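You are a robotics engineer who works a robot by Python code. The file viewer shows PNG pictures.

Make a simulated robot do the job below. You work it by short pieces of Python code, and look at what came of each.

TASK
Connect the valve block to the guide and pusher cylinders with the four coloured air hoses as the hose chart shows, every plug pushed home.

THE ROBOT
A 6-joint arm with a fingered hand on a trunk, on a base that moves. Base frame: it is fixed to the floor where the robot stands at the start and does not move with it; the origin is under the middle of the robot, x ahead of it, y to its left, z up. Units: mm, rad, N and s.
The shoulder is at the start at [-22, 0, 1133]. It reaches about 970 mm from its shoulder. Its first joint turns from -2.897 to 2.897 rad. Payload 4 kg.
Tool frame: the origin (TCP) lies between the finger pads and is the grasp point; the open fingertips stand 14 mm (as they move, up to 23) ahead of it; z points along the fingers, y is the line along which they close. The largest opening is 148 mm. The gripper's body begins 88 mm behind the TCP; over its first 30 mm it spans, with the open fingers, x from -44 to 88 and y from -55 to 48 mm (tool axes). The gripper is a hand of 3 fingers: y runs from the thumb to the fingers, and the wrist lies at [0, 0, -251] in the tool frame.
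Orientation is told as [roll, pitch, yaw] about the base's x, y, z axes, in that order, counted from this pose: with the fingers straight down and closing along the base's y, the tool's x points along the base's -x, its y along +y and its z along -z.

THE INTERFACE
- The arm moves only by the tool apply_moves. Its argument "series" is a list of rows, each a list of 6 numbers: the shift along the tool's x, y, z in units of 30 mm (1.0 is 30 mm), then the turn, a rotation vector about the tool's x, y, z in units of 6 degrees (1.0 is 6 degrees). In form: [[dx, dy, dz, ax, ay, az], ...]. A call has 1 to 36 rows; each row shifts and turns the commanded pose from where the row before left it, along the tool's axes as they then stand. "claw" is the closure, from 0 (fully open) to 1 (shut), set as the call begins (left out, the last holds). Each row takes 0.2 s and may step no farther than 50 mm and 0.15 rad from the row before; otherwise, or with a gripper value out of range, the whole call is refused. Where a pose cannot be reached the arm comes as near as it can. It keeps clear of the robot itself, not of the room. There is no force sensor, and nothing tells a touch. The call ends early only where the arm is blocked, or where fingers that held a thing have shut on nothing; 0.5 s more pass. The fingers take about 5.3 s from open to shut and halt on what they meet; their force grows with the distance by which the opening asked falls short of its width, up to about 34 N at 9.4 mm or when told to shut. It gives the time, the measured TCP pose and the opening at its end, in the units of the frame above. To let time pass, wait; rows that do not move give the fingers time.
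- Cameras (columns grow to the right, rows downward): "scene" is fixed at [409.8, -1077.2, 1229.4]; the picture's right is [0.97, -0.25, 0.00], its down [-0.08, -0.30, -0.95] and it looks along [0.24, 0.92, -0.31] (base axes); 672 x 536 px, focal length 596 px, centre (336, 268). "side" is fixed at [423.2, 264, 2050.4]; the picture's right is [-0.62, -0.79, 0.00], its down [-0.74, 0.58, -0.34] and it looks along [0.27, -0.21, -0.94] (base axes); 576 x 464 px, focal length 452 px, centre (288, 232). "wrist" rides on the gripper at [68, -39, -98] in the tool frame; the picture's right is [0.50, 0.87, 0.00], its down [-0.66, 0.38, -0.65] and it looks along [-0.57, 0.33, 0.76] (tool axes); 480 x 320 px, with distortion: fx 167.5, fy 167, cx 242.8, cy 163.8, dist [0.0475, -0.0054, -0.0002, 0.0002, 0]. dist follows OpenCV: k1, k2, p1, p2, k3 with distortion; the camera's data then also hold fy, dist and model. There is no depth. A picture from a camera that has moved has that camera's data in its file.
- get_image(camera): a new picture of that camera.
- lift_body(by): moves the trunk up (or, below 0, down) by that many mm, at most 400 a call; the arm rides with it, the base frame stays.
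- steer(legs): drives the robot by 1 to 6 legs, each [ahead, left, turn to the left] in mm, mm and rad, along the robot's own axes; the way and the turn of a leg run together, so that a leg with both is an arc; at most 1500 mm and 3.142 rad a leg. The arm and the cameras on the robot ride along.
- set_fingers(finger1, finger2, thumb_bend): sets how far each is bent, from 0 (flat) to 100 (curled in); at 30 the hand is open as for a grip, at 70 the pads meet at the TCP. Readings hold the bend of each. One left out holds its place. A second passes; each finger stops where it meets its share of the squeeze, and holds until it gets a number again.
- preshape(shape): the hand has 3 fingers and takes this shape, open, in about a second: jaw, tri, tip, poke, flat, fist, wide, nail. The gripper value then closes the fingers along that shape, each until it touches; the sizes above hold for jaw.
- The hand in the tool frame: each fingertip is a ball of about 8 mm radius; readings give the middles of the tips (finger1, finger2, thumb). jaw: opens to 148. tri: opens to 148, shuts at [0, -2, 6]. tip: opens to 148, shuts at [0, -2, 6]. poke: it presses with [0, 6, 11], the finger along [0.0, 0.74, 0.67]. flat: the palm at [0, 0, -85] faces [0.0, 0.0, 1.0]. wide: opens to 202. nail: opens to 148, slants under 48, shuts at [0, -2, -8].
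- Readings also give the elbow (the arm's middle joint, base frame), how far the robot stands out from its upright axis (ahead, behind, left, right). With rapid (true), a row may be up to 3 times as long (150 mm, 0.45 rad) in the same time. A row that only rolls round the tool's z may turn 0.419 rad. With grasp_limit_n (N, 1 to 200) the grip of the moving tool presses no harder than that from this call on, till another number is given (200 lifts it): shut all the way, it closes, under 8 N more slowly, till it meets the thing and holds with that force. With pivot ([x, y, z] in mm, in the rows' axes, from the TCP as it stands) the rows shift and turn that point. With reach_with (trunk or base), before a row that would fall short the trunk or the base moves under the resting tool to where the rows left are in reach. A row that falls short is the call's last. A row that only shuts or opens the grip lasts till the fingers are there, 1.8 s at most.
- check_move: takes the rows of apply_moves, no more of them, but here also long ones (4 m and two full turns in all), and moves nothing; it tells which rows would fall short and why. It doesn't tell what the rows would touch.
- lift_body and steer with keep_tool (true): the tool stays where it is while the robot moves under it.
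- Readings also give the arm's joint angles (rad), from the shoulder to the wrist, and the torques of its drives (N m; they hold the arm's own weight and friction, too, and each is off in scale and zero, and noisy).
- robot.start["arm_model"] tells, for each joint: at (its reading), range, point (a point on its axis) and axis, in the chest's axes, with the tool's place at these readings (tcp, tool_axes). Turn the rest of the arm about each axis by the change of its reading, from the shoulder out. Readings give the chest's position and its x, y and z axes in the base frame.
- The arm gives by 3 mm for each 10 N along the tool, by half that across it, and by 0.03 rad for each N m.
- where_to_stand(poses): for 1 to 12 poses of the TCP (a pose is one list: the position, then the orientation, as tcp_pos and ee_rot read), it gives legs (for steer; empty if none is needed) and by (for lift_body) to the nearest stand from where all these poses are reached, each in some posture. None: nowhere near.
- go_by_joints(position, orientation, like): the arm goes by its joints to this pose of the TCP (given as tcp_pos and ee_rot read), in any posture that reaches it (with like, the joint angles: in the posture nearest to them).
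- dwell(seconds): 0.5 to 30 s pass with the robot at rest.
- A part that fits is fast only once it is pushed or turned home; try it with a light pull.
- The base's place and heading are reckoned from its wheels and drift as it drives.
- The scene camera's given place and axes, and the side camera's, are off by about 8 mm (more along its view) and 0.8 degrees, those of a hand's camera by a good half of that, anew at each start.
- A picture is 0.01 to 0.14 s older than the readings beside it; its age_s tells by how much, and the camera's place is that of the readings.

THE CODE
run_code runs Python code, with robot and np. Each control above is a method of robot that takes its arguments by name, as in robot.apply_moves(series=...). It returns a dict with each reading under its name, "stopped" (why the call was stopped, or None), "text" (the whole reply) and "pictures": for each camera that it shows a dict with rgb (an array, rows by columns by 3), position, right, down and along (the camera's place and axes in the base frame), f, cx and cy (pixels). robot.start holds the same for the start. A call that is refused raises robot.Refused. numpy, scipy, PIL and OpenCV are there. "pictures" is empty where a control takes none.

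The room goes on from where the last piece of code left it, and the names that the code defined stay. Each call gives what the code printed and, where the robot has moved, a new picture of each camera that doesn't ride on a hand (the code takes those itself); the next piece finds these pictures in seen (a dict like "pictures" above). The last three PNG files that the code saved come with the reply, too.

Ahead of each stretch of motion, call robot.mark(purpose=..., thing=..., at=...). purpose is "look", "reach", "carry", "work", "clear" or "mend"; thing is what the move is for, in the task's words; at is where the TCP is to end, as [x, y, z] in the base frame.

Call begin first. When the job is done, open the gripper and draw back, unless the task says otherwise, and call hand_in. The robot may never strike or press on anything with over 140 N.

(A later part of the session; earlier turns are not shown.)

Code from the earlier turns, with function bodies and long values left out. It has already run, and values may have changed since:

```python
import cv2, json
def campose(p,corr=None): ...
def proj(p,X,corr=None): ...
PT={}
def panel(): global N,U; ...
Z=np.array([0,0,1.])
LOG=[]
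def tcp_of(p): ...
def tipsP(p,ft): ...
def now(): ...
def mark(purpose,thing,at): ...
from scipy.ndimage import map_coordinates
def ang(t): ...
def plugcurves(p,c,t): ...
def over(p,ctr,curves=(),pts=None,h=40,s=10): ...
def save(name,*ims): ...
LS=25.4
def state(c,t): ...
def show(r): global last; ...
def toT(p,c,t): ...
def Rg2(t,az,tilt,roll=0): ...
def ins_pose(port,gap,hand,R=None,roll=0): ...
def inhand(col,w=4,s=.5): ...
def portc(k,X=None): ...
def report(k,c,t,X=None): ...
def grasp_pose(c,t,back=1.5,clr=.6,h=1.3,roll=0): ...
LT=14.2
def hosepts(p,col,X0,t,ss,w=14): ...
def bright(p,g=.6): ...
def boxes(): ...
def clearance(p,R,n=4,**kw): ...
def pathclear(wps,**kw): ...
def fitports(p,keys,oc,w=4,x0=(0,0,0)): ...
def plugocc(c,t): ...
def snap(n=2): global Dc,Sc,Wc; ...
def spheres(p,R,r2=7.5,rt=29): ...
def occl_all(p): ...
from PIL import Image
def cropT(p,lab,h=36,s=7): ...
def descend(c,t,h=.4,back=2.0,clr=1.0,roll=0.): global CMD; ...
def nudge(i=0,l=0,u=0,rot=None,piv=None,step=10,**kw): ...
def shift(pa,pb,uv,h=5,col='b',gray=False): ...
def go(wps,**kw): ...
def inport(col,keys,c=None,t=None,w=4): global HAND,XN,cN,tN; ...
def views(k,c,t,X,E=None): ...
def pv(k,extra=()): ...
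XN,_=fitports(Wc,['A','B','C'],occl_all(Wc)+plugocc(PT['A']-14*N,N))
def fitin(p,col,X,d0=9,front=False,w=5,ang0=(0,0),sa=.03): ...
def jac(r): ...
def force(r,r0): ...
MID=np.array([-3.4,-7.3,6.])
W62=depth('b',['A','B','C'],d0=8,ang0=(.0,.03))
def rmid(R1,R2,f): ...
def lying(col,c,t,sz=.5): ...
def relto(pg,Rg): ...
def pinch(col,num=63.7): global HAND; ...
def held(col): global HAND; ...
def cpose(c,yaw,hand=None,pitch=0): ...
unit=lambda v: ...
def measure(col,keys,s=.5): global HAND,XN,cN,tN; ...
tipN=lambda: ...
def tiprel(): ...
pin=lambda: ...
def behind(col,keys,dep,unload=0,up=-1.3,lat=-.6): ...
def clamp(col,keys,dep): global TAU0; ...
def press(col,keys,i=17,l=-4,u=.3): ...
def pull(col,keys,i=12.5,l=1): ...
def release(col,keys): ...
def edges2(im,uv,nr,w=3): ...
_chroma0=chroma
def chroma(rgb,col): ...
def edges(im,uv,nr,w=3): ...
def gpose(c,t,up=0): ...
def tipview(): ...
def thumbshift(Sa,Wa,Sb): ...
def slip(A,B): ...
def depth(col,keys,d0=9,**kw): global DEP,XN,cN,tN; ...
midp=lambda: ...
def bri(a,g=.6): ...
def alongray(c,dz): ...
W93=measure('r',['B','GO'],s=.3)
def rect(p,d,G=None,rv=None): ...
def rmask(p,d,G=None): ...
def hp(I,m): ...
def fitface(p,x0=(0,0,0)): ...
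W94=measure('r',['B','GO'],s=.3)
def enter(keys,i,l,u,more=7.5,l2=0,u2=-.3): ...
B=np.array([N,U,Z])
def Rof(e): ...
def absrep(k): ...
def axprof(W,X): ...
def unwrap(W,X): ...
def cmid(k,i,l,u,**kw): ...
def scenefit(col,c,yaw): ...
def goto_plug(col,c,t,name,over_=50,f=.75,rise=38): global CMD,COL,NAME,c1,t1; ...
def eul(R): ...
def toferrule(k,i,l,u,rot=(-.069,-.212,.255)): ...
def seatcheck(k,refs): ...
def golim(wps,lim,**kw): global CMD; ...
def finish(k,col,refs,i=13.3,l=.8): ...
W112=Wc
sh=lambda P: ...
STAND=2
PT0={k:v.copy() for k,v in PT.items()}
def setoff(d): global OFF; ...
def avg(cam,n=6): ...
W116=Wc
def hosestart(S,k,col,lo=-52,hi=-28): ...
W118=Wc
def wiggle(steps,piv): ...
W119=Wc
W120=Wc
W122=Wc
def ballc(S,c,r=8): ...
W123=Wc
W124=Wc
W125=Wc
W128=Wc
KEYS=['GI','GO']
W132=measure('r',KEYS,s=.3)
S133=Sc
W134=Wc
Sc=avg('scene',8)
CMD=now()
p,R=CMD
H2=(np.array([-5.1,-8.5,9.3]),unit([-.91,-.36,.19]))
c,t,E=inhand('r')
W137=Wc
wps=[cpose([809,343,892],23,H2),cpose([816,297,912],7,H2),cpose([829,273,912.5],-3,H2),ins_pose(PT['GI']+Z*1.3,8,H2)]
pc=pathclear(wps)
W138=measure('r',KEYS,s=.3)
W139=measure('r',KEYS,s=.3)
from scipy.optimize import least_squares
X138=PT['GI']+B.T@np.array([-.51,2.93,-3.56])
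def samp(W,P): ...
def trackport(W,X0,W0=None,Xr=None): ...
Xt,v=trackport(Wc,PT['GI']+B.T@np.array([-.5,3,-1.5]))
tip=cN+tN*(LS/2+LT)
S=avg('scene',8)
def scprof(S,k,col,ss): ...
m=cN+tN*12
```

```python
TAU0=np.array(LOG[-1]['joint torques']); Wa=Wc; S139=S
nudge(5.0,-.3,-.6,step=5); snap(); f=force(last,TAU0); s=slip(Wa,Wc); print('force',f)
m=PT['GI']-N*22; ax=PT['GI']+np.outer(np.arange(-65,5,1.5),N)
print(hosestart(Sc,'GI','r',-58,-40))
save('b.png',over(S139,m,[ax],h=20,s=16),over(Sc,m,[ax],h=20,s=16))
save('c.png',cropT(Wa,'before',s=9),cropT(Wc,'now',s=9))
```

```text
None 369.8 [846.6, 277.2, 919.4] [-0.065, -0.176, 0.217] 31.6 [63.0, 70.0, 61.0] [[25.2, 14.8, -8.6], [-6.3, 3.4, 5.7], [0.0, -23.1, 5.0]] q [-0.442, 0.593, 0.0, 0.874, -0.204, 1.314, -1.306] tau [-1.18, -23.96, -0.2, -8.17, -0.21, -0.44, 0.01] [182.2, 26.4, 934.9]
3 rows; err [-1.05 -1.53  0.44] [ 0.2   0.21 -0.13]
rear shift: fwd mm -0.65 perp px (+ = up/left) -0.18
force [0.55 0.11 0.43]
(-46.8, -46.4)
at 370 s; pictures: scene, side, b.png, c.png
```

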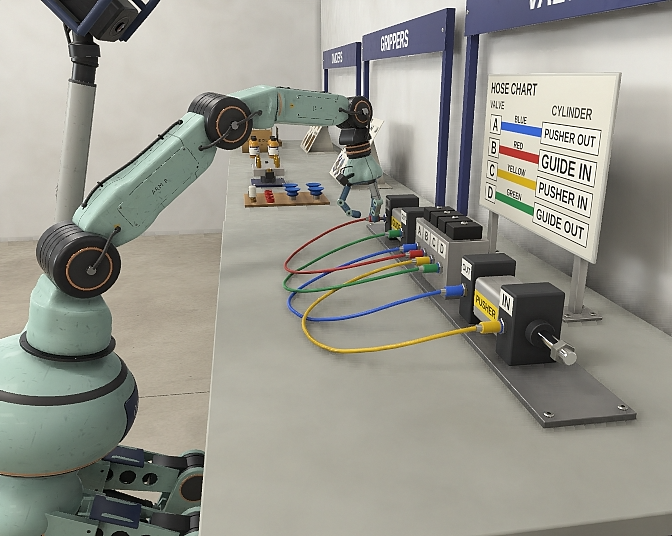

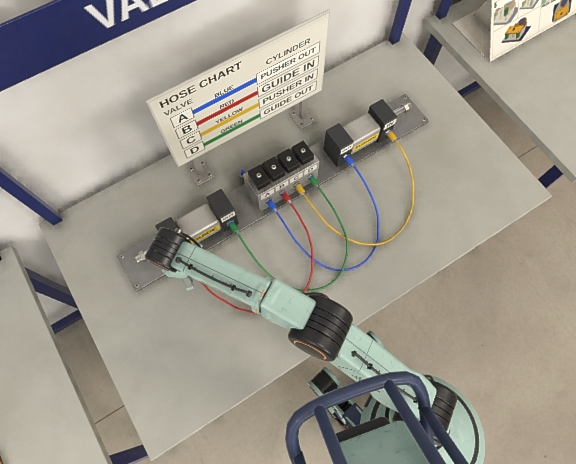

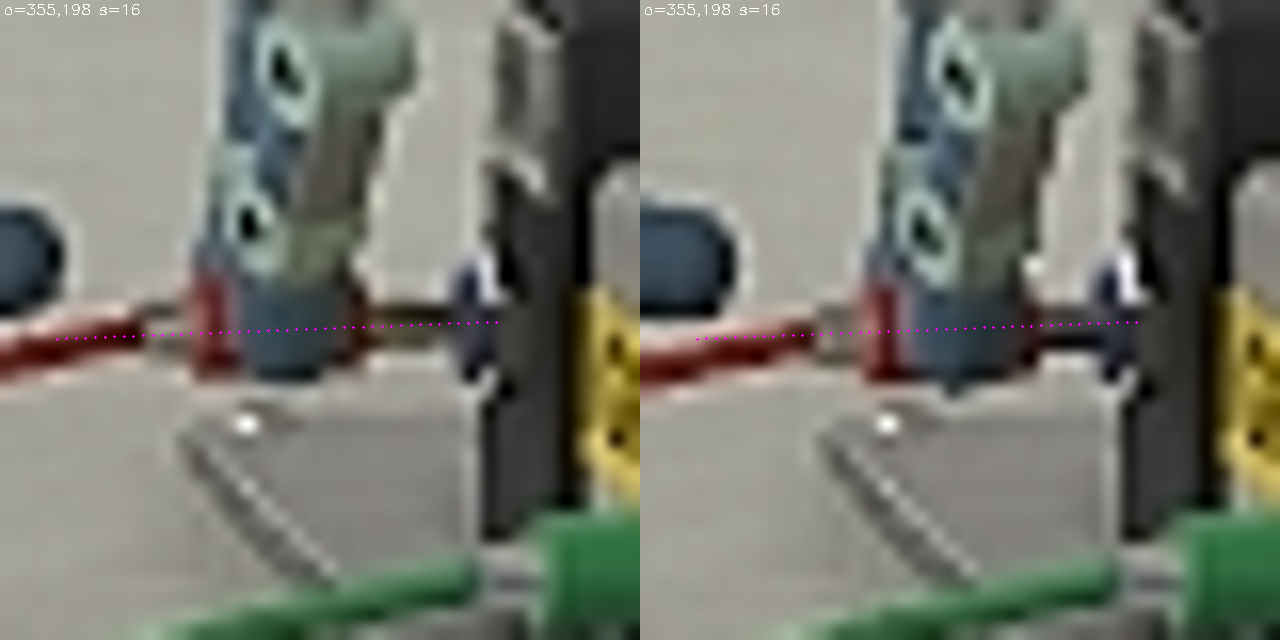

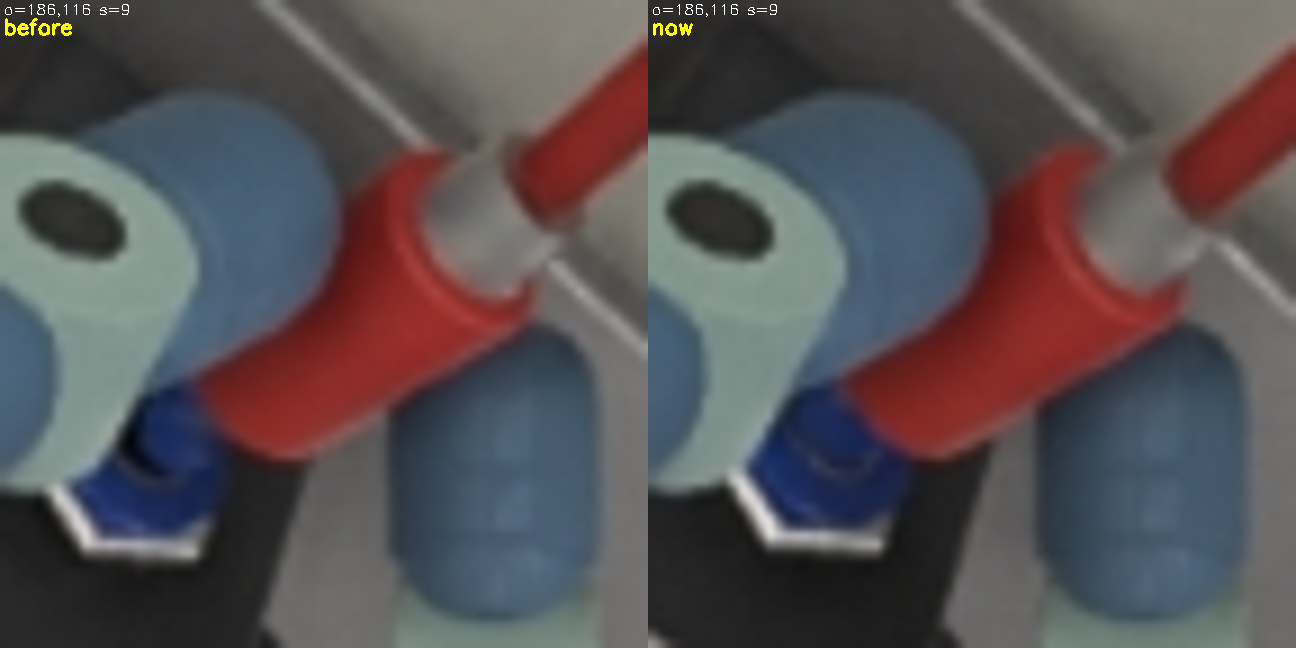

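```python
Wa=Wc; S140=Sc; W140=Wc
nudge(6.0,.1,.6,step=5); snap(); f=force(last,TAU0); s=slip(Wa,Wc); print('force',f)
print(hosestart(Sc,'GI','r',-52,-36))
save('b.png',over(S140,m,[ax],h=20,s=16),over(Sc,m,[ax],h=20,s=16))
save('c.png',cropT(Wa,'before',s=9),cropT(Wc,'now',s=9))
```

```text
None 370.9 [853.1, 277.7, 920.9] [-0.065, -0.177, 0.216] 31.2 [63.0, 69.0, 64.0] [[25.2, 14.8, -8.6], [-6.2, 4.8, 6.2], [0.6, -21.3, 6.8]] q [-0.438, 0.62, 0.0, 0.822, -0.202, 1.34, -1.311] tau [-1.88, -22.31, -0.21, -8.29, 0.11, -0.88, -0.11] [182.1, 26.3, 934.9]
3 rows; err [-2.07 -0.81  1.84] [ 0.13  0.17 -0.24]
rear shift: fwd mm -7.8 perp px (+ = up/left) 2.33
force [ 1.8   2.2  -1.01]
(-46.4, -45.6)
at 371 s; pictures: scene, side, b.png, c.png
```

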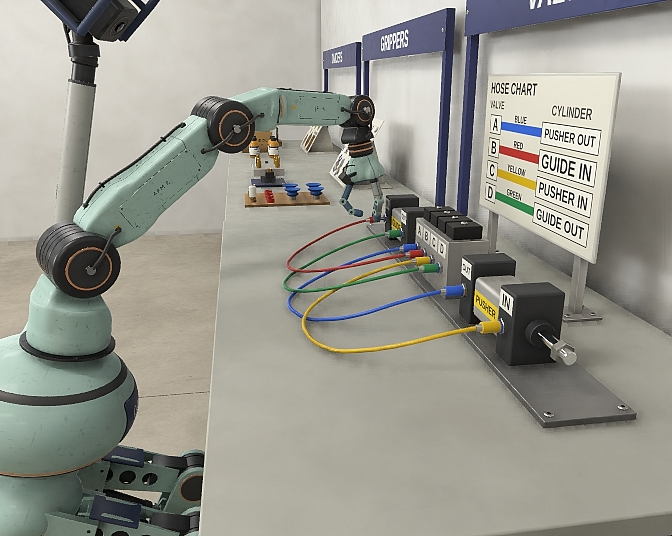

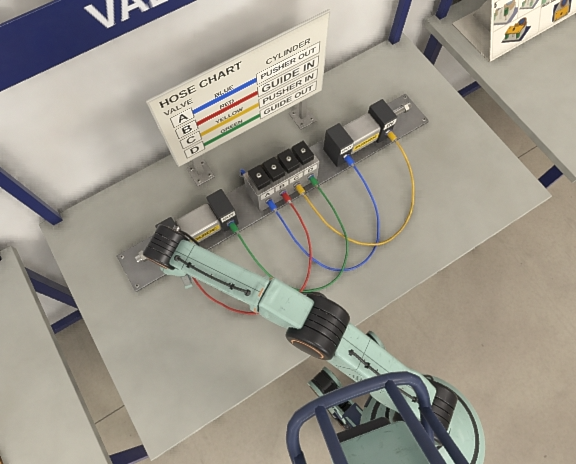

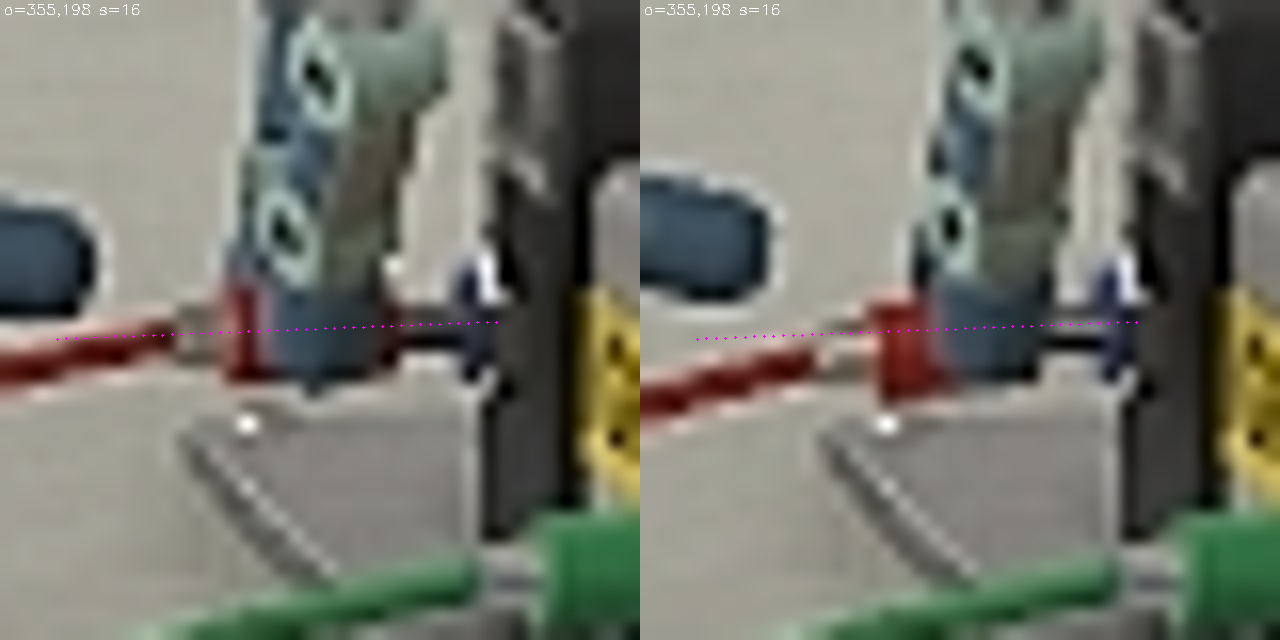

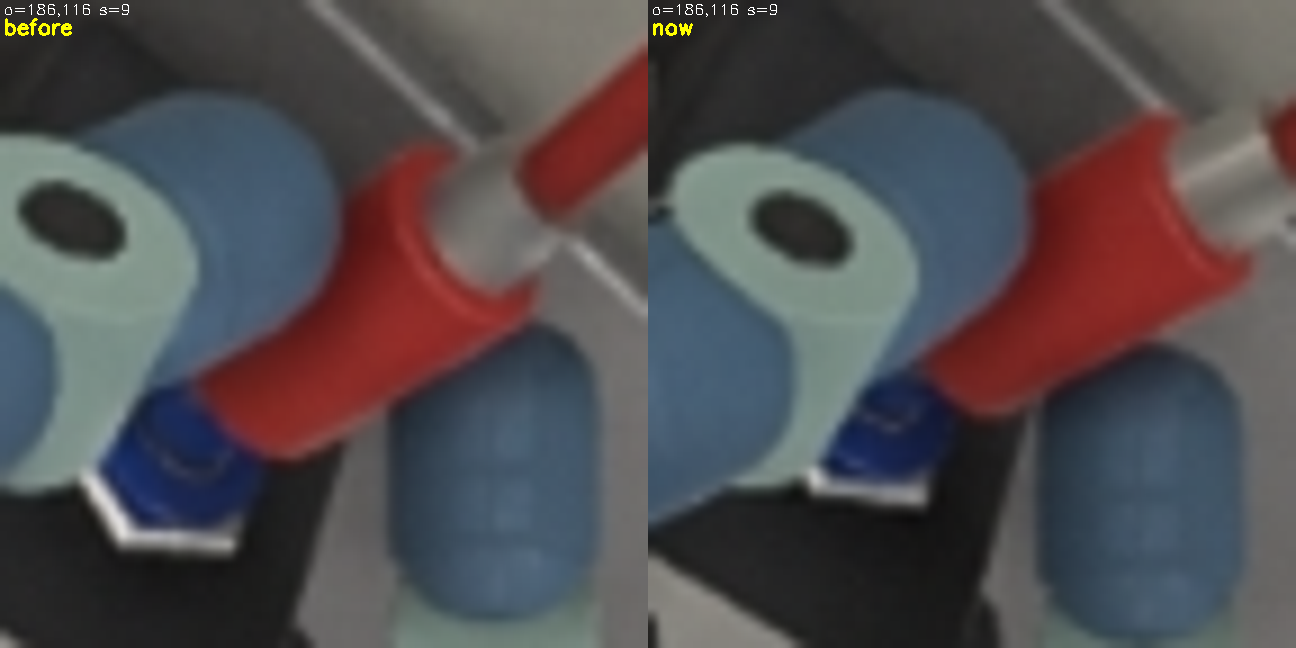

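```python
W141=avg('wrist',10); W141['ft']=last['fingertips']; W141['stand']=STAND; S141=avg('scene',10)
def zoom(W,uv,lab,h=17,s=11):
    x,y=int(round(uv[0])),int(round(uv[1])); a=np.array(Image.fromarray(W['rgb']).crop((x-h,y-h,x+h,y+h)).resize((2*h*s,2*h*s),Image.LANCZOS)).astype(float)
    a=(np.clip(a/130,0,1)**.75*255).astype(np.uint8); cv2.putText(a,f'{lab} o={x-h},{y-h}',(3,16),0,.55,(255,255,0),1); return a
sh=B.T@np.array([0,2.5,-1.5])
L=[(W138,'GI','138'),(W139,'GI','139'),(W140,'GI','140'),(W141,'GI','141'),(W134,'GI','134'),(W116,'GO','116'),(W118,'GO','118'),(W119,'GO','119'),(W120,'GO','120'),(W122,'GO','122'),(W93,'B','93'),(W94,'B','94')]
ims=[zoom(W,proj(W,(PT[k]+sh) if k!='B' else PT0[k]),l) for W,k,l in L]
Image.fromarray(np.vstack([np.hstack(ims[i:i+4]) for i in range(0,12,4)])).save('a.png')
```

```text
at 371 s; pictures: a.png
```

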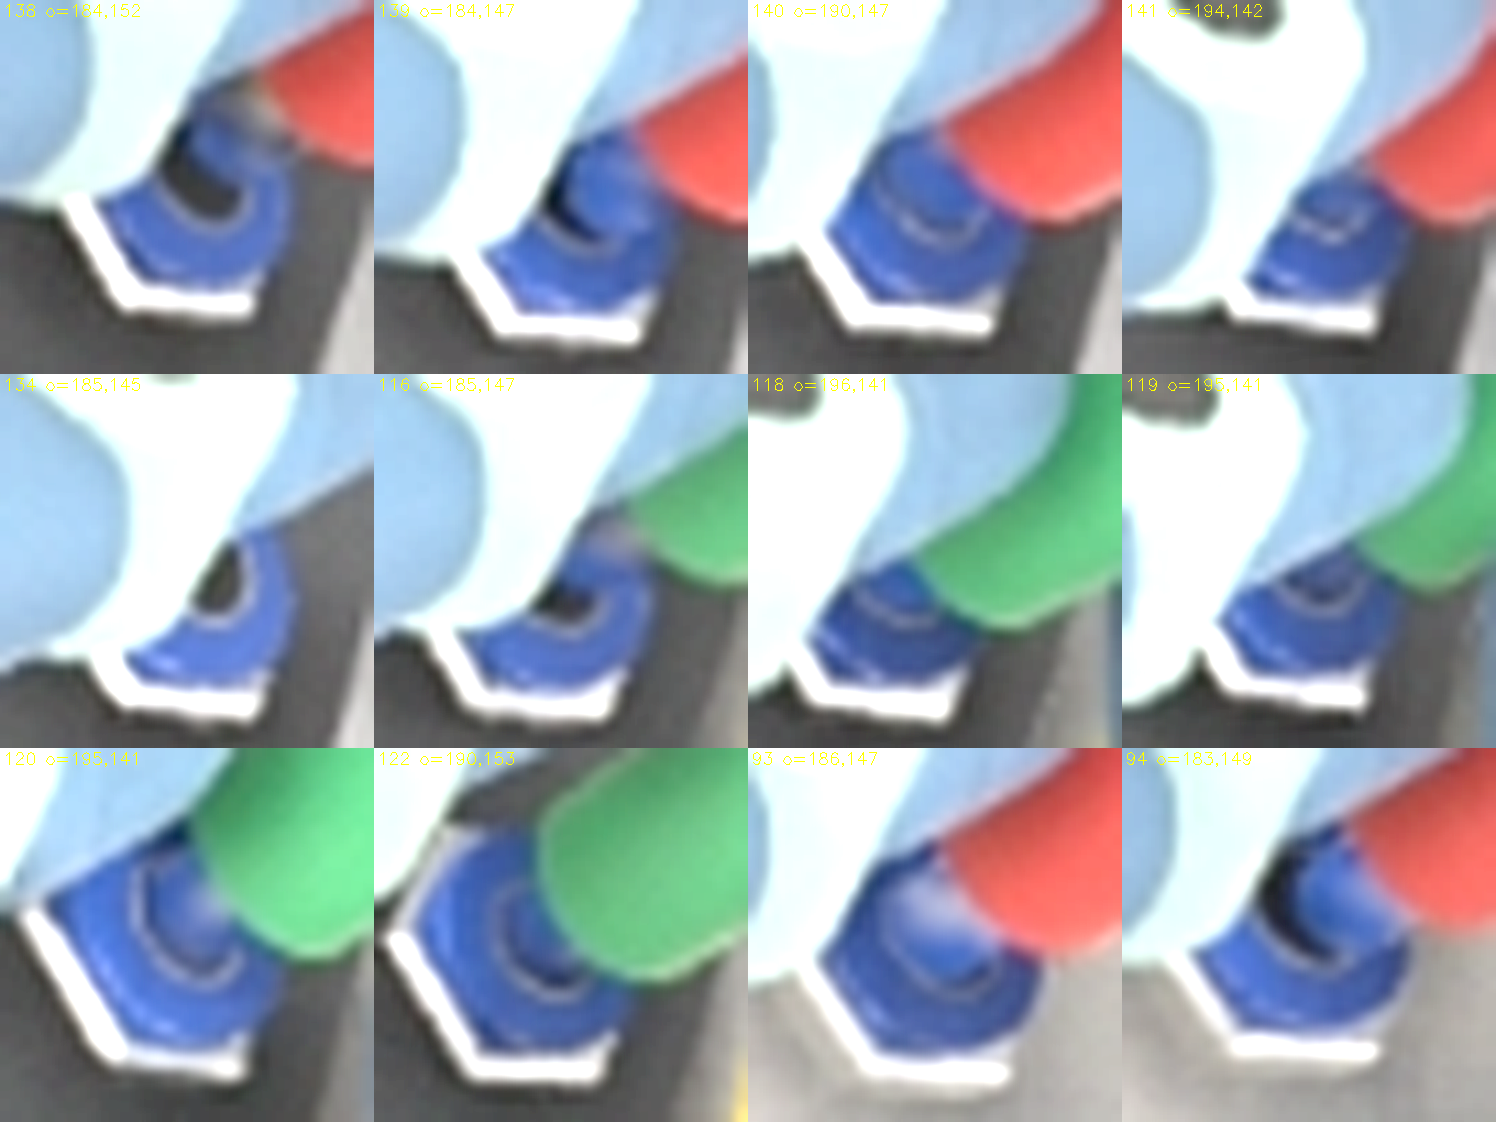

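```python
def trackport2(W,X0):
    W0,Xr=W138,X138
    g=np.array([(a,b) for a in np.arange(-15,15,.5) for b in np.arange(-15,15,.5) if 6.5<np.hypot(a,b)<14]); D=np.outer(g[:,0],U)+np.outer(g[:,1],Z)+N*3
    uv=proj(W0,Xr+D); D=D[(uv[:,1]>175)&(uv[:,0]>197.5)]
    ref=samp(W0,Xr+D); o,_=campose(W); v=unit(X0-o); a=unit(np.cross(v,Z)); b=np.cross(v,a); best=None
    for x0 in [(i,j) for i in(-3,0,3) for j in(-3,-1,1,3)]:
        r=least_squares(lambda x:(samp(W,X0+a*(x[0]-10)+b*(x[1]-10)+D)*x[2]-ref).ravel(),[10+x0[0],10+x0[1],1],diff_step=5e-3,loss='soft_l1',f_scale=10)
        if best is None or r.cost<best.cost: best=r
    x=best.x; return X0+a*(x[0]-10)+b*(x[1]-10)
ims=[]
for W,k,col,l,d0 in((W140,'GI','r','140',3),(W141,'GI','r','141',4),(W118,'GO','g','118',4),(W119,'GO','g','119',4),(W120,'GO','g','120',4),(W122,'GO','g','122',4),(W123,'GO','g','123',4),(W128,'GO','g','128',14)):
    X=trackport2(W,PT[k]+sh); print(l,B@(X-PT[k]),end=' ')
    c,t,E,d=fitin(W,col,X,d0,front=True,w=5,sa=.15)
    ims.append(over(W,X-N*16,plugcurves(W,c,t)+portc(k,X),E,h=31,s=6))
Image.fromarray(np.vstack([np.hstack(ims[i:i+4]) for i in range(0,8,4)])).save('a.png')
```

```text
140 [-0.06  2.1  -1.78] depth 1.68 +- 0.55 yaw,pitch [1.06 0.02] off [-0.21  0.77] n [4, 8, 11, 8] rms 0.21
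141 [-0.9   2.29 -2.58] depth 3.63 +- 0.35 yaw,pitch [-5.6   4.12] off [0.17 0.39] n [7, 5, 13, 8] rms 0.31
118 [ 1.57  0.57 -0.84] depth 4.59 +- 0.57 yaw,pitch [-0.12 -0.45] off [0.04 0.39] n [5, 5, 10, 8] rms 0.16
119 [-0.38  1.99 -2.18] depth 4.89 +- 0.36 yaw,pitch [1.15 4.81] off [-0.16  0.03] n [6, 6, 11, 8] rms 0.19
120 [-0.29  1.87 -2.17] depth 4.23 +- 0.30 yaw,pitch [2.02 4.06] off [0.17 0.23] n [11, 12, 20, 8] rms 0.13
122 [ 0.66  1.55 -1.28] depth 5.47 +- 0.54 yaw,pitch [1.38 5.74] off [-0.12  0.17] n [12, 10, 24, 7] rms 0.17
123 [ 0.54  0.98 -1.75] depth 5.11 +- 0.58 yaw,pitch [1.87 5.17] off [-0.14  0.16] n [8, 12, 19, 4] rms 0.13
128 [ 1.21  1.1  -0.86] depth 14.80 +- 0.53 yaw,pitch [1.78 2.16] off [0.21 0.34] n [12, 12, 24, 4] rms 0.1
at 371 s; pictures: a.png
```

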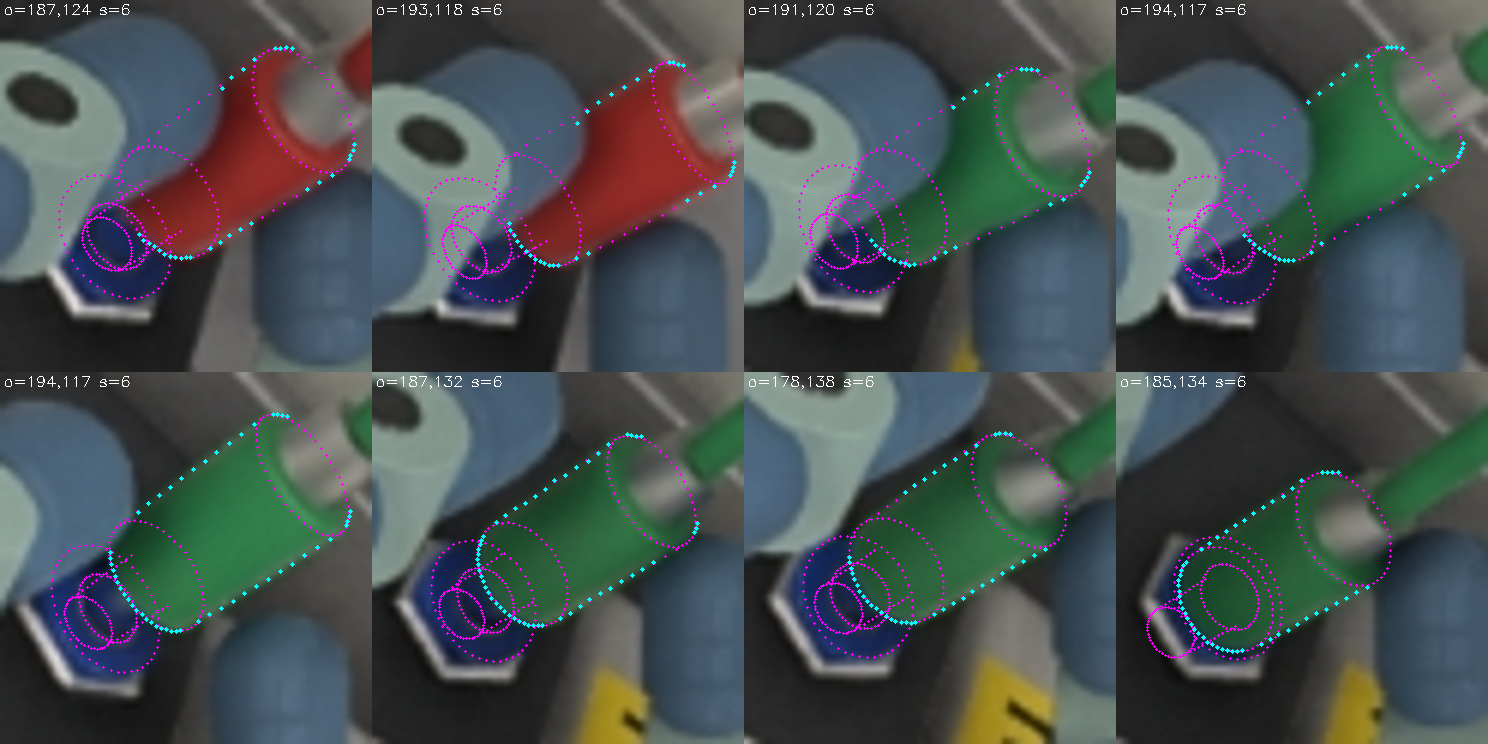

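```python
def dep2(k,col,d0,sa=.15,w=5):
    global XN,cN,tN,DEP
    snap(); XN=trackport2(Wc,PT[k]+sh); print('port',B@(XN-PT[k])); cN,tN,E,DEP=fitin(Wc,col,XN,d0,front=True,w=w,sa=sa); p,R=tcp_of(Wc)
    print('tips rel port',[B@(x-XN) for x in tipsP(Wc,Wc['ft'])[1:]],'force',force(last,TAU0),'mid',B@(p+R@MID-XN),'ferrule',B@(cN-19*tN-XN),'hose',hosestart(Sc,k,col),'rear px',proj(Wc,cN-12.7*tN))
    m=PT[k]-N*20; ax=PT[k]+np.outer(np.arange(-65,5,1.5),N)
    save('a.png',over(Wc,XN-N*16,plugcurves(Wc,cN,tN)+portc(k,XN),E,h=32,s=8),over(Sc,m,plugcurves(Sc,cN+PT[k]-XN,tN)+portc(k,PT[k]),h=20,s=13),over(Sc,m,[ax],h=20,s=13)); return Wc
mark('work','ease the red hose plug into GUIDE IN',now()[0]+N*2-U*3)
nudge(.9,-2.9,.2,step=2)
W142=dep2('GI','r',4); state(cN,tN)
save('c.png',cropT(W141,'before',s=9),cropT(Wc,'now',s=9))
```

```text
None 372.5 [852.6, 274.3, 920.7] [-0.067, -0.177, 0.216] 29.1 [63.0, 68.0, 66.0] [[25.2, 14.8, -8.6], [-10.2, 5.2, 6.9], [-0.4, -18.0, 7.2]] q [-0.435, 0.613, 0.0, 0.834, -0.202, 1.333, -1.314] tau [-1.68, -21.88, -0.21, -7.57, 0.04, -0.22, 0.03] [182.0, 26.3, 934.9]
4 rows; err [-1.18 -0.24  0.23] [ 0.06  0.05 -0.17]
port [-0.6   2.32 -2.24]
depth 3.40 +- 0.21 yaw,pitch [-2.64 11.8 ] off [0.07 0.03] n [6, 7, 12, 8] rms 0.12
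tips rel port [array([-17.81,  13.81,   3.67]), array([-20.15, -11.26,   3.25])] force [-0.23  0.63 -1.46] mid [-20.7   -0.14   4.22] ferrule [-41.52   2.07  -9.01] hose (-28.2, -28.6) rear px [248.8  134.82]
tips rel plug (fwd,left,up) [array([-30.05,   9.76,  23.75]), array([ 6.25, 12.83,  7.68]), array([  5.  , -12.33,   7.5 ])]
at 372 s; pictures: scene, side, a.png, c.png
```

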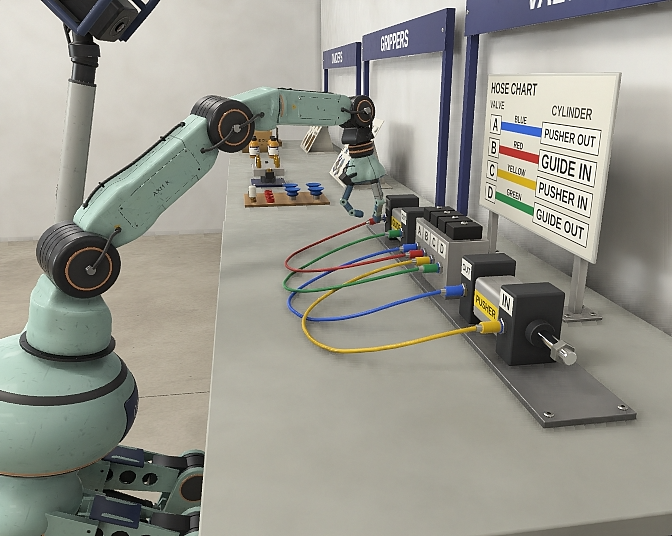

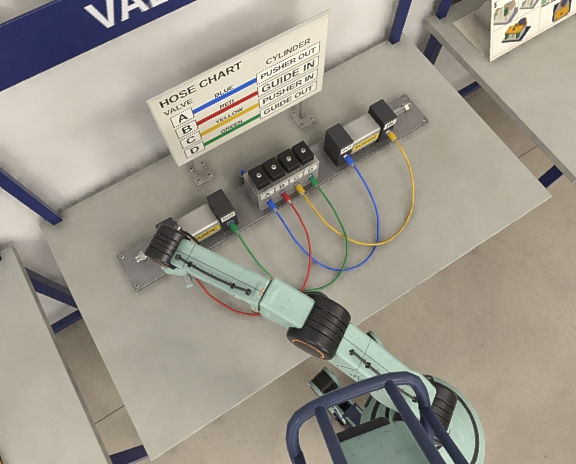

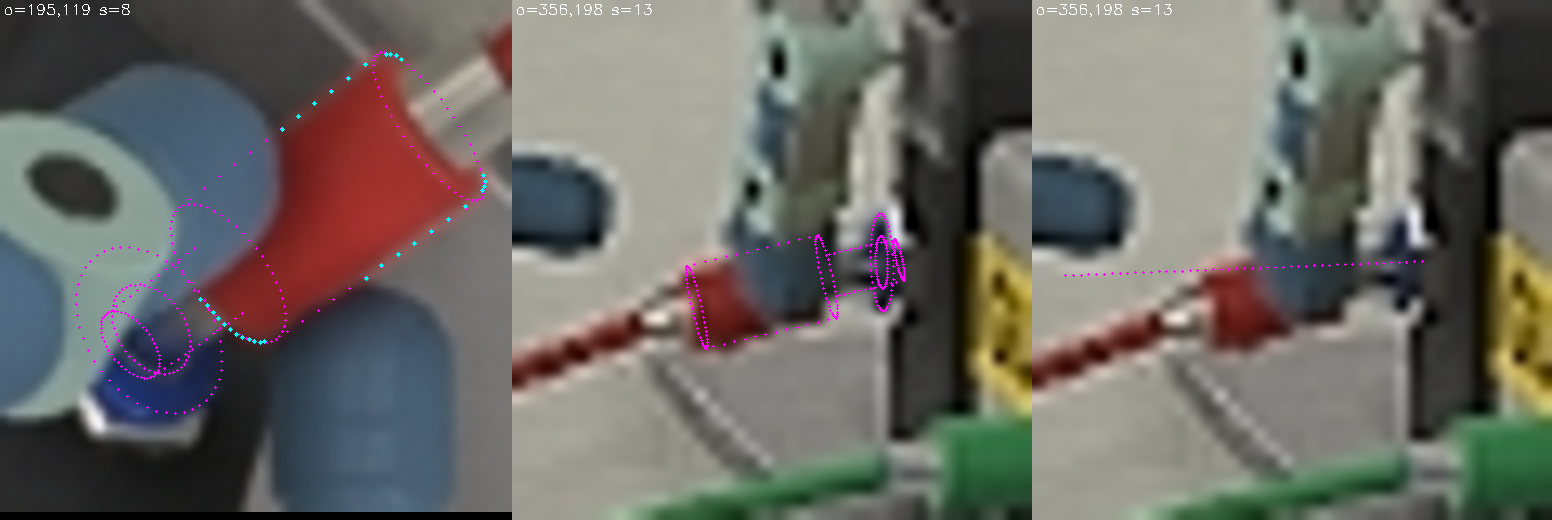

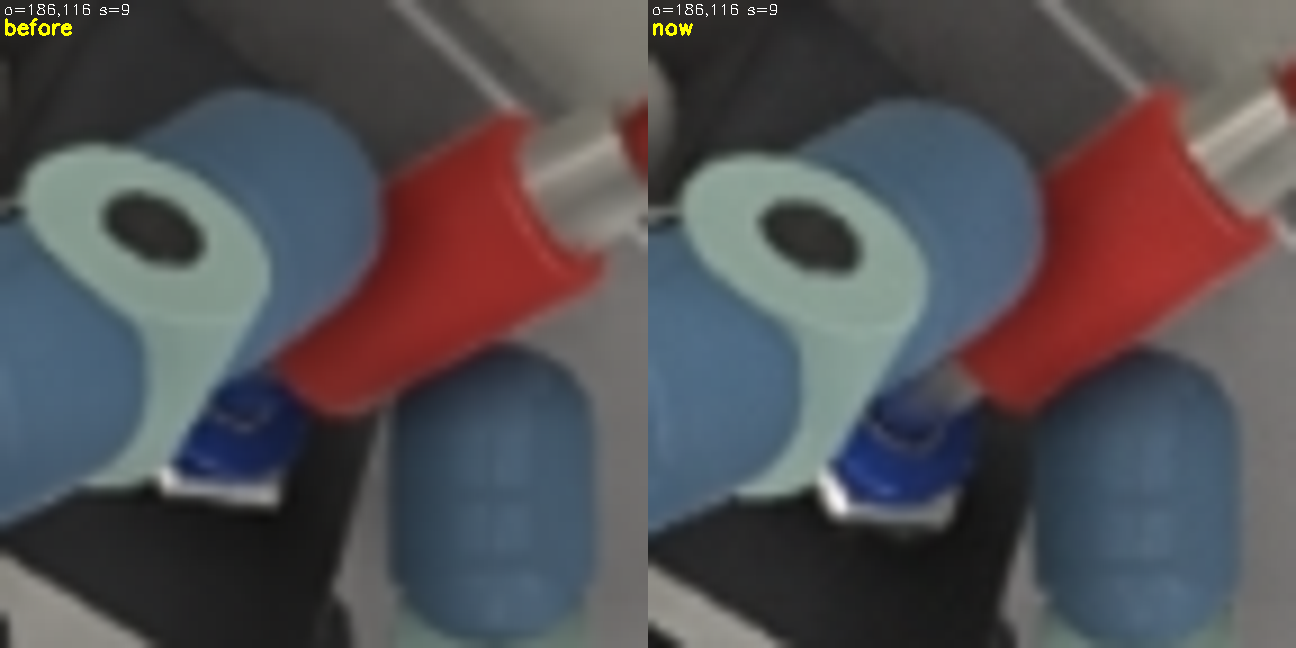

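```python
import time
_g=np.array([(a,b) for a in np.arange(-15,15,.7) for b in np.arange(-15,15,.7) if 6.5<np.hypot(a,b)<14]); _D=np.outer(_g[:,0],U)+np.outer(_g[:,1],Z)+N*3
_uv=proj(W138,X138+_D); _D=_D[(_uv[:,1]>175)&(_uv[:,0]>197.5)]; _ref=samp(W138,X138+_D); _rn=(_ref-_ref.mean()).ravel(); _rn/=np.linalg.norm(_rn)
def trackfast(W,X0):
    o,_=campose(W); v=unit(X0-o); a=unit(np.cross(v,Z)); b=np.cross(v,a); im=cv2.GaussianBlur(W['rgb'].astype(np.float32),(0,0),.7); X=X0
    for rng,st in((5,.5),(.6,.1)):
        G=np.array([(i,j) for i in np.arange(-rng,rng+1e-6,st) for j in np.arange(-rng,rng+1e-6,st)]); C=X+np.outer(G[:,0],a)+np.outer(G[:,1],b)
        uv=(proj(W,X+_D)[None]+(proj(W,C)-proj(W,X))[:,None]-.5).astype(np.float32); V=cv2.remap(im,uv[...,0],uv[...,1],cv2.INTER_CUBIC).reshape(len(C),-1); V=V-V.mean(1,keepdims=True)
        sc=V@_rn/np.linalg.norm(V,axis=1); X=C[sc.argmax()]
    return X,sc.max()
def quick(W,k,col,d0,a0,w=5):
    X,sc=trackfast(W,PT[k]+sh); c,t,E,d=fitin(W,col,X,d0,front=True,w=w,sa=.15,ang0=a0); p,R=tcp_of(W)
    rel=B@(p+R@MID-(c-19*t)); print('ncc',round(float(sc),2),'mid-ferrule',rel,'ferrule',B@(c-19*t-X),'rear px',proj(W,c-12.7*t)); return dict(W=W,X=X,c=c,t=t,E=E,d=d,rel=rel,sc=sc)
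t0=time.time(); q=quick(W123,'GO','g',4,(0,0)); print(time.time()-t0)
t0=time.time(); w=avg('wrist',1); print(time.time()-t0)
```

```text
depth 5.20 +- 0.56 yaw,pitch [1.81 5.35] off [-0.11  0.16] n [8, 12, 19, 4] rms 0.12
ncc 0.99 mid-ferrule [-2.05 -1.49  1.35] ferrule [-40.49  -1.47  -3.87] rear px [224.16 157.68]
0.30896830558776855
0.6227304935455322
at 372 s; pictures: none, as the robot has not moved
```

```python
TG=np.array([-1.8,-1.4,.5])
def wsnap():
    W=avg('wrist',1); W['ft']=last['fingertips']; W['stand']=STAND; return W
mark('mend','regrip the red hose plug at its ferrule',now()[0]-N*22-Z*11)
show(robot.set_fingers(finger2=67.0,thumb_bend=59.5))
q1=quick(wsnap(),'GI','r',3.5,(0,.16))
if len(q1['E'])>20 and q1['sc']>.9 and 1<q1['d']<7:
    cm=B@(CMD[0]+CMD[1]@MID-PT['GI'])+TG-q1['rel']; print('cmd mid',cm)
    toferrule('GI',*cm)
    q2=quick(wsnap(),'GI','r',3.5,ang(q1['t'])-ang(N))
    save('a.png',*[over(q['W'],q['X']-N*18,plugcurves(q['W'],q['c'],q['t'])+portc('GI',q['X']),q['E'],h=34,s=8) for q in(q1,q2)])
    save('c.png',cropT(q2['W'],'now'),cropT(W123,'W123'),cropT(W112,'W112'))
```

```text
None 373.5 [853.0, 275.0, 919.4] [-0.065, -0.177, 0.216] 38.2 [63.0, 67.0, 59.0] [[25.2, 14.8, -8.6], [-11.7, 5.4, 7.3], [-0.2, -30.0, 7.1]] q [-0.435, 0.613, 0.0, 0.834, -0.202, 1.332, -1.314] tau [-1.29, -23.36, 0.0, -8.11, -0.13, -0.17, 0.02] [182.2, 26.4, 934.9]
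depth 2.02 +- 0.22 yaw,pitch [ 1.02 11.02] off [0.23 0.04] n [12, 10, 24, 8] rms 0.13
ncc 0.94 mid-ferrule [21.86  0.7  12.37] ferrule [-43.05  -0.56  -8.54] rear px [247.33 132.49]
cmd mid [-43.78   0.45 -10.12]
None 374.6 [828.3, 274.9, 906.3] [-0.071, -0.212, 0.246] 36.5 [63.0, 67.0, 59.0] [[25.2, 14.8, -8.6], [-12.6, 6.3, 6.2], [0.5, -29.3, 5.9]] q [-0.456, 0.494, 0.0, 1.094, -0.232, 1.164, -1.288] tau [-1.02, -21.15, -0.25, -8.11, -0.08, -0.15, -0.05] [182.2, 26.4, 934.9]
3 rows; err [-1.91  0.09  1.2 ] [-0.    0.14 -0.41]
depth 1.75 +- 0.50 yaw,pitch [ 1.17 11.41] off [-0.31  0.17] n [12, 12, 24, 4] rms 0.14
ncc 0.98 mid-ferrule [-3.08 -1.02  0.34] ferrule [-43.25  -1.21  -8.73] rear px [222.4 159.3]
at 375 s; pictures: scene, side, a.png, c.png
```

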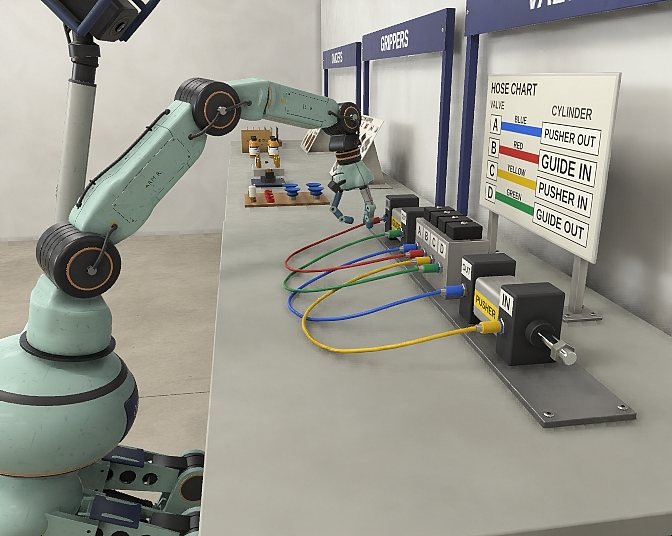

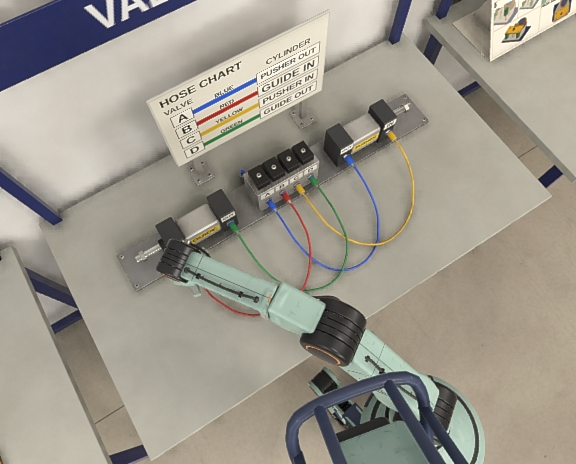

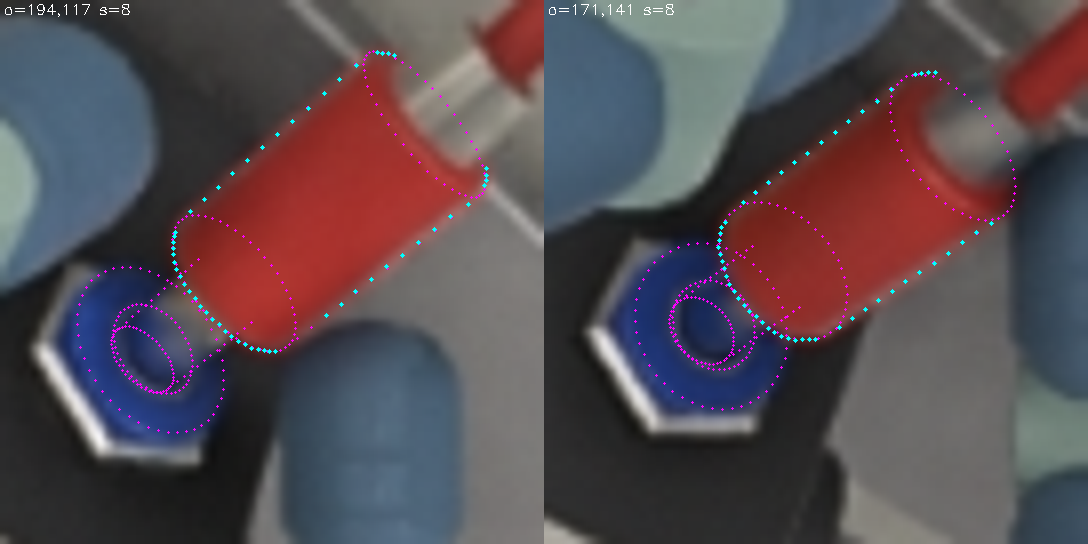

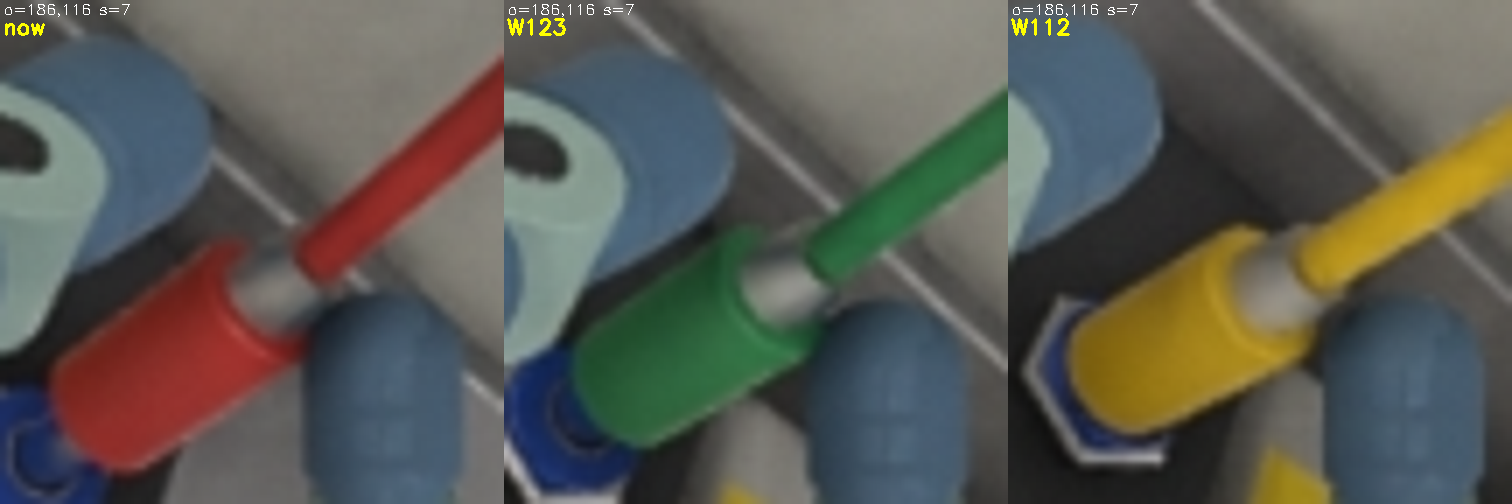

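```python
TAU0=np.mean([l['joint torques'] for l in LOG[-1:]],0)
r=robot.set_fingers(finger2=72,thumb_bend=67.5); show(r); print('force',force(r,TAU0),'d',np.linalg.norm(np.subtract(*r['fingertips'][1:])))
def look(d0,a0,prev=None,k='GI',col='r'):
    global qq
    snap(); qq=q=quick(Wc,k,col,d0,a0,w=4); X=q['X']; q['S']=Sc
    print('tips rel port',[B@(x-X) for x in tipsP(Wc,Wc['ft'])[1:]],'force',force(last,TAU0),'cmd mid',B@(CMD[0]+CMD[1]@MID-PT[k]),'mid rel port',B@(midp()-X))
    m=PT[k]-N*24; ax=PT[k]+np.outer(np.arange(-70,5,1.5),N)
    save('a.png',over(Wc,X-N*16,plugcurves(Wc,q['c'],q['t'])+portc(k,X),q['E'],h=32,s=8),over(Sc,m,plugcurves(Sc,q['c']+PT[k]-X,q['t'])+portc(k,PT[k]),h=20,s=13),over(Sc,m,[ax],h=20,s=13))
    save('c.png',cropT(Wc,'now'),*[cropT(W,'ref') for W in prev]); return q
q3=look(2,(0.02,.2),[W124,W62])
```

```text
None 375.8 [828.3, 274.8, 906.1] [-0.071, -0.212, 0.246] 25.7 [63.0, 71.0, 68.0] [[25.2, 14.8, -8.6], [-2.3, 5.3, 4.3], [-1.0, -14.5, 7.0]] q [-0.456, 0.496, 0.0, 1.093, -0.232, 1.166, -1.288] tau [-1.16, -22.34, -0.16, -7.91, -0.16, -0.26, -0.01] [182.2, 26.4, 934.9]
force [ 0.14 -0.11  0.36] d 20.025483764443745
depth 0.43 +- 1.31 yaw,pitch [-0.7  13.52] off [0.26 0.79] n [0, 12, 13, 4] rms 0.14
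ncc 0.98 mid-ferrule [-2.13 -3.07  1.24] ferrule [-44.2    0.8   -9.89] rear px [225.23 159.63]
tips rel port [array([-51.78,   9.25,  -8.15]), array([-46.  ,  -9.86,  -9.6 ])] force [ 0.14 -0.11  0.36] cmd mid [-43.78   0.45 -10.12] mid rel port [-46.33  -2.27  -8.65]
at 376 s; pictures: scene, side, a.png, c.png
```

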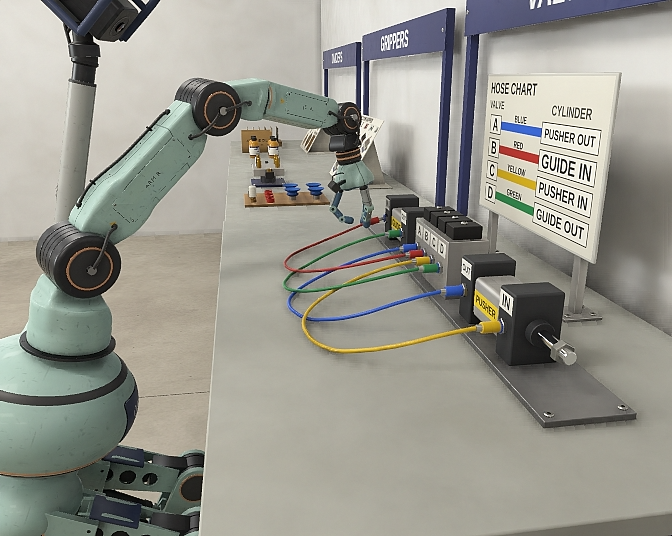

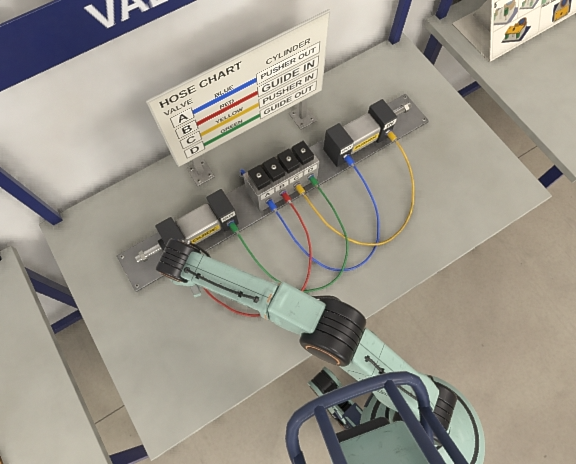

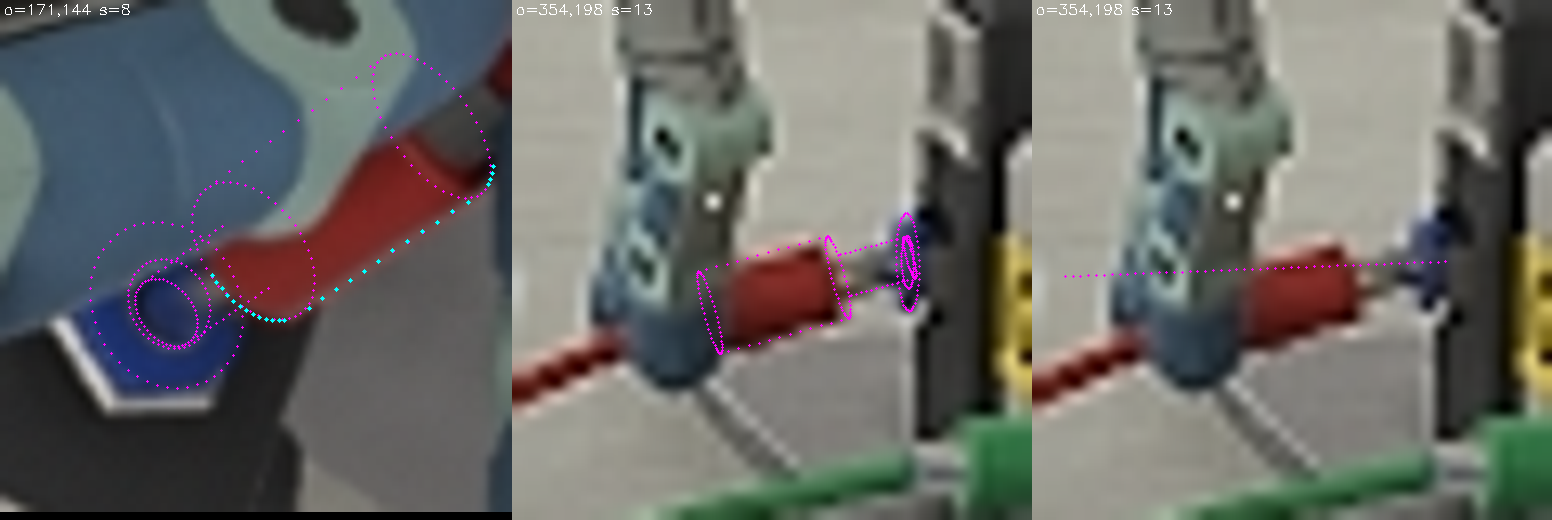

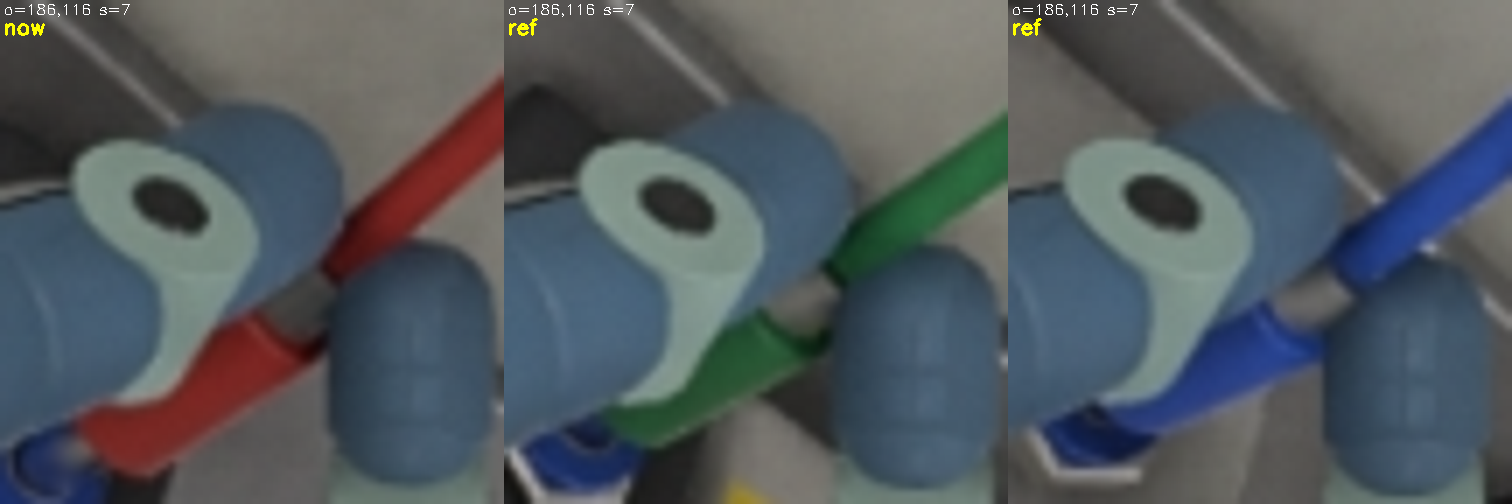

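```python
mark('work','press the red hose plug into GUIDE IN',now()[0]+N*17+Z*9)
nudge(2.4,-.3,-.4,rot=(0,6,.4),piv=q3['X'],step=3)
q4=look(3,(0.0,.13),[q3['W'],W125])
```

```text
None 377.0 [830.7, 272.6, 914.5] [-0.037, -0.113, 0.257] 24.7 [63.0, 72.0, 67.0] [[25.2, 14.8, -8.6], [-2.3, 5.3, 4.3], [0.0, -12.5, 6.6]] q [-0.428, 0.581, 0.0, 0.901, -0.152, 1.349, -1.37] tau [-0.41, -23.44, -0.15, -9.23, -0.5, -0.84, -0.04] [181.8, 26.4, 934.9]
4 rows; err [-1.91 -1.01  1.43] [-0.07  0.21 -0.17]
depth 4.73 +- 1.27 yaw,pitch [-0.02  5.52] off [-0.09 -0.06] n [0, 12, 11, 0] rms 0.05
ncc 0.98 mid-ferrule [-2.29 -3.97  2.18] ferrule [-40.97  -0.08  -4.25] rear px [225.9  159.64]
tips rel port [array([-48.75,   7.42,  -0.99]), array([-44.6 , -10.09,  -2.84])] force [ 2.77 -0.09  2.08] cmd mid [-42.02  -0.17  -5.64] mid rel port [-43.26  -4.05  -2.07]
at 377 s; pictures: scene, side, a.png, c.png
```

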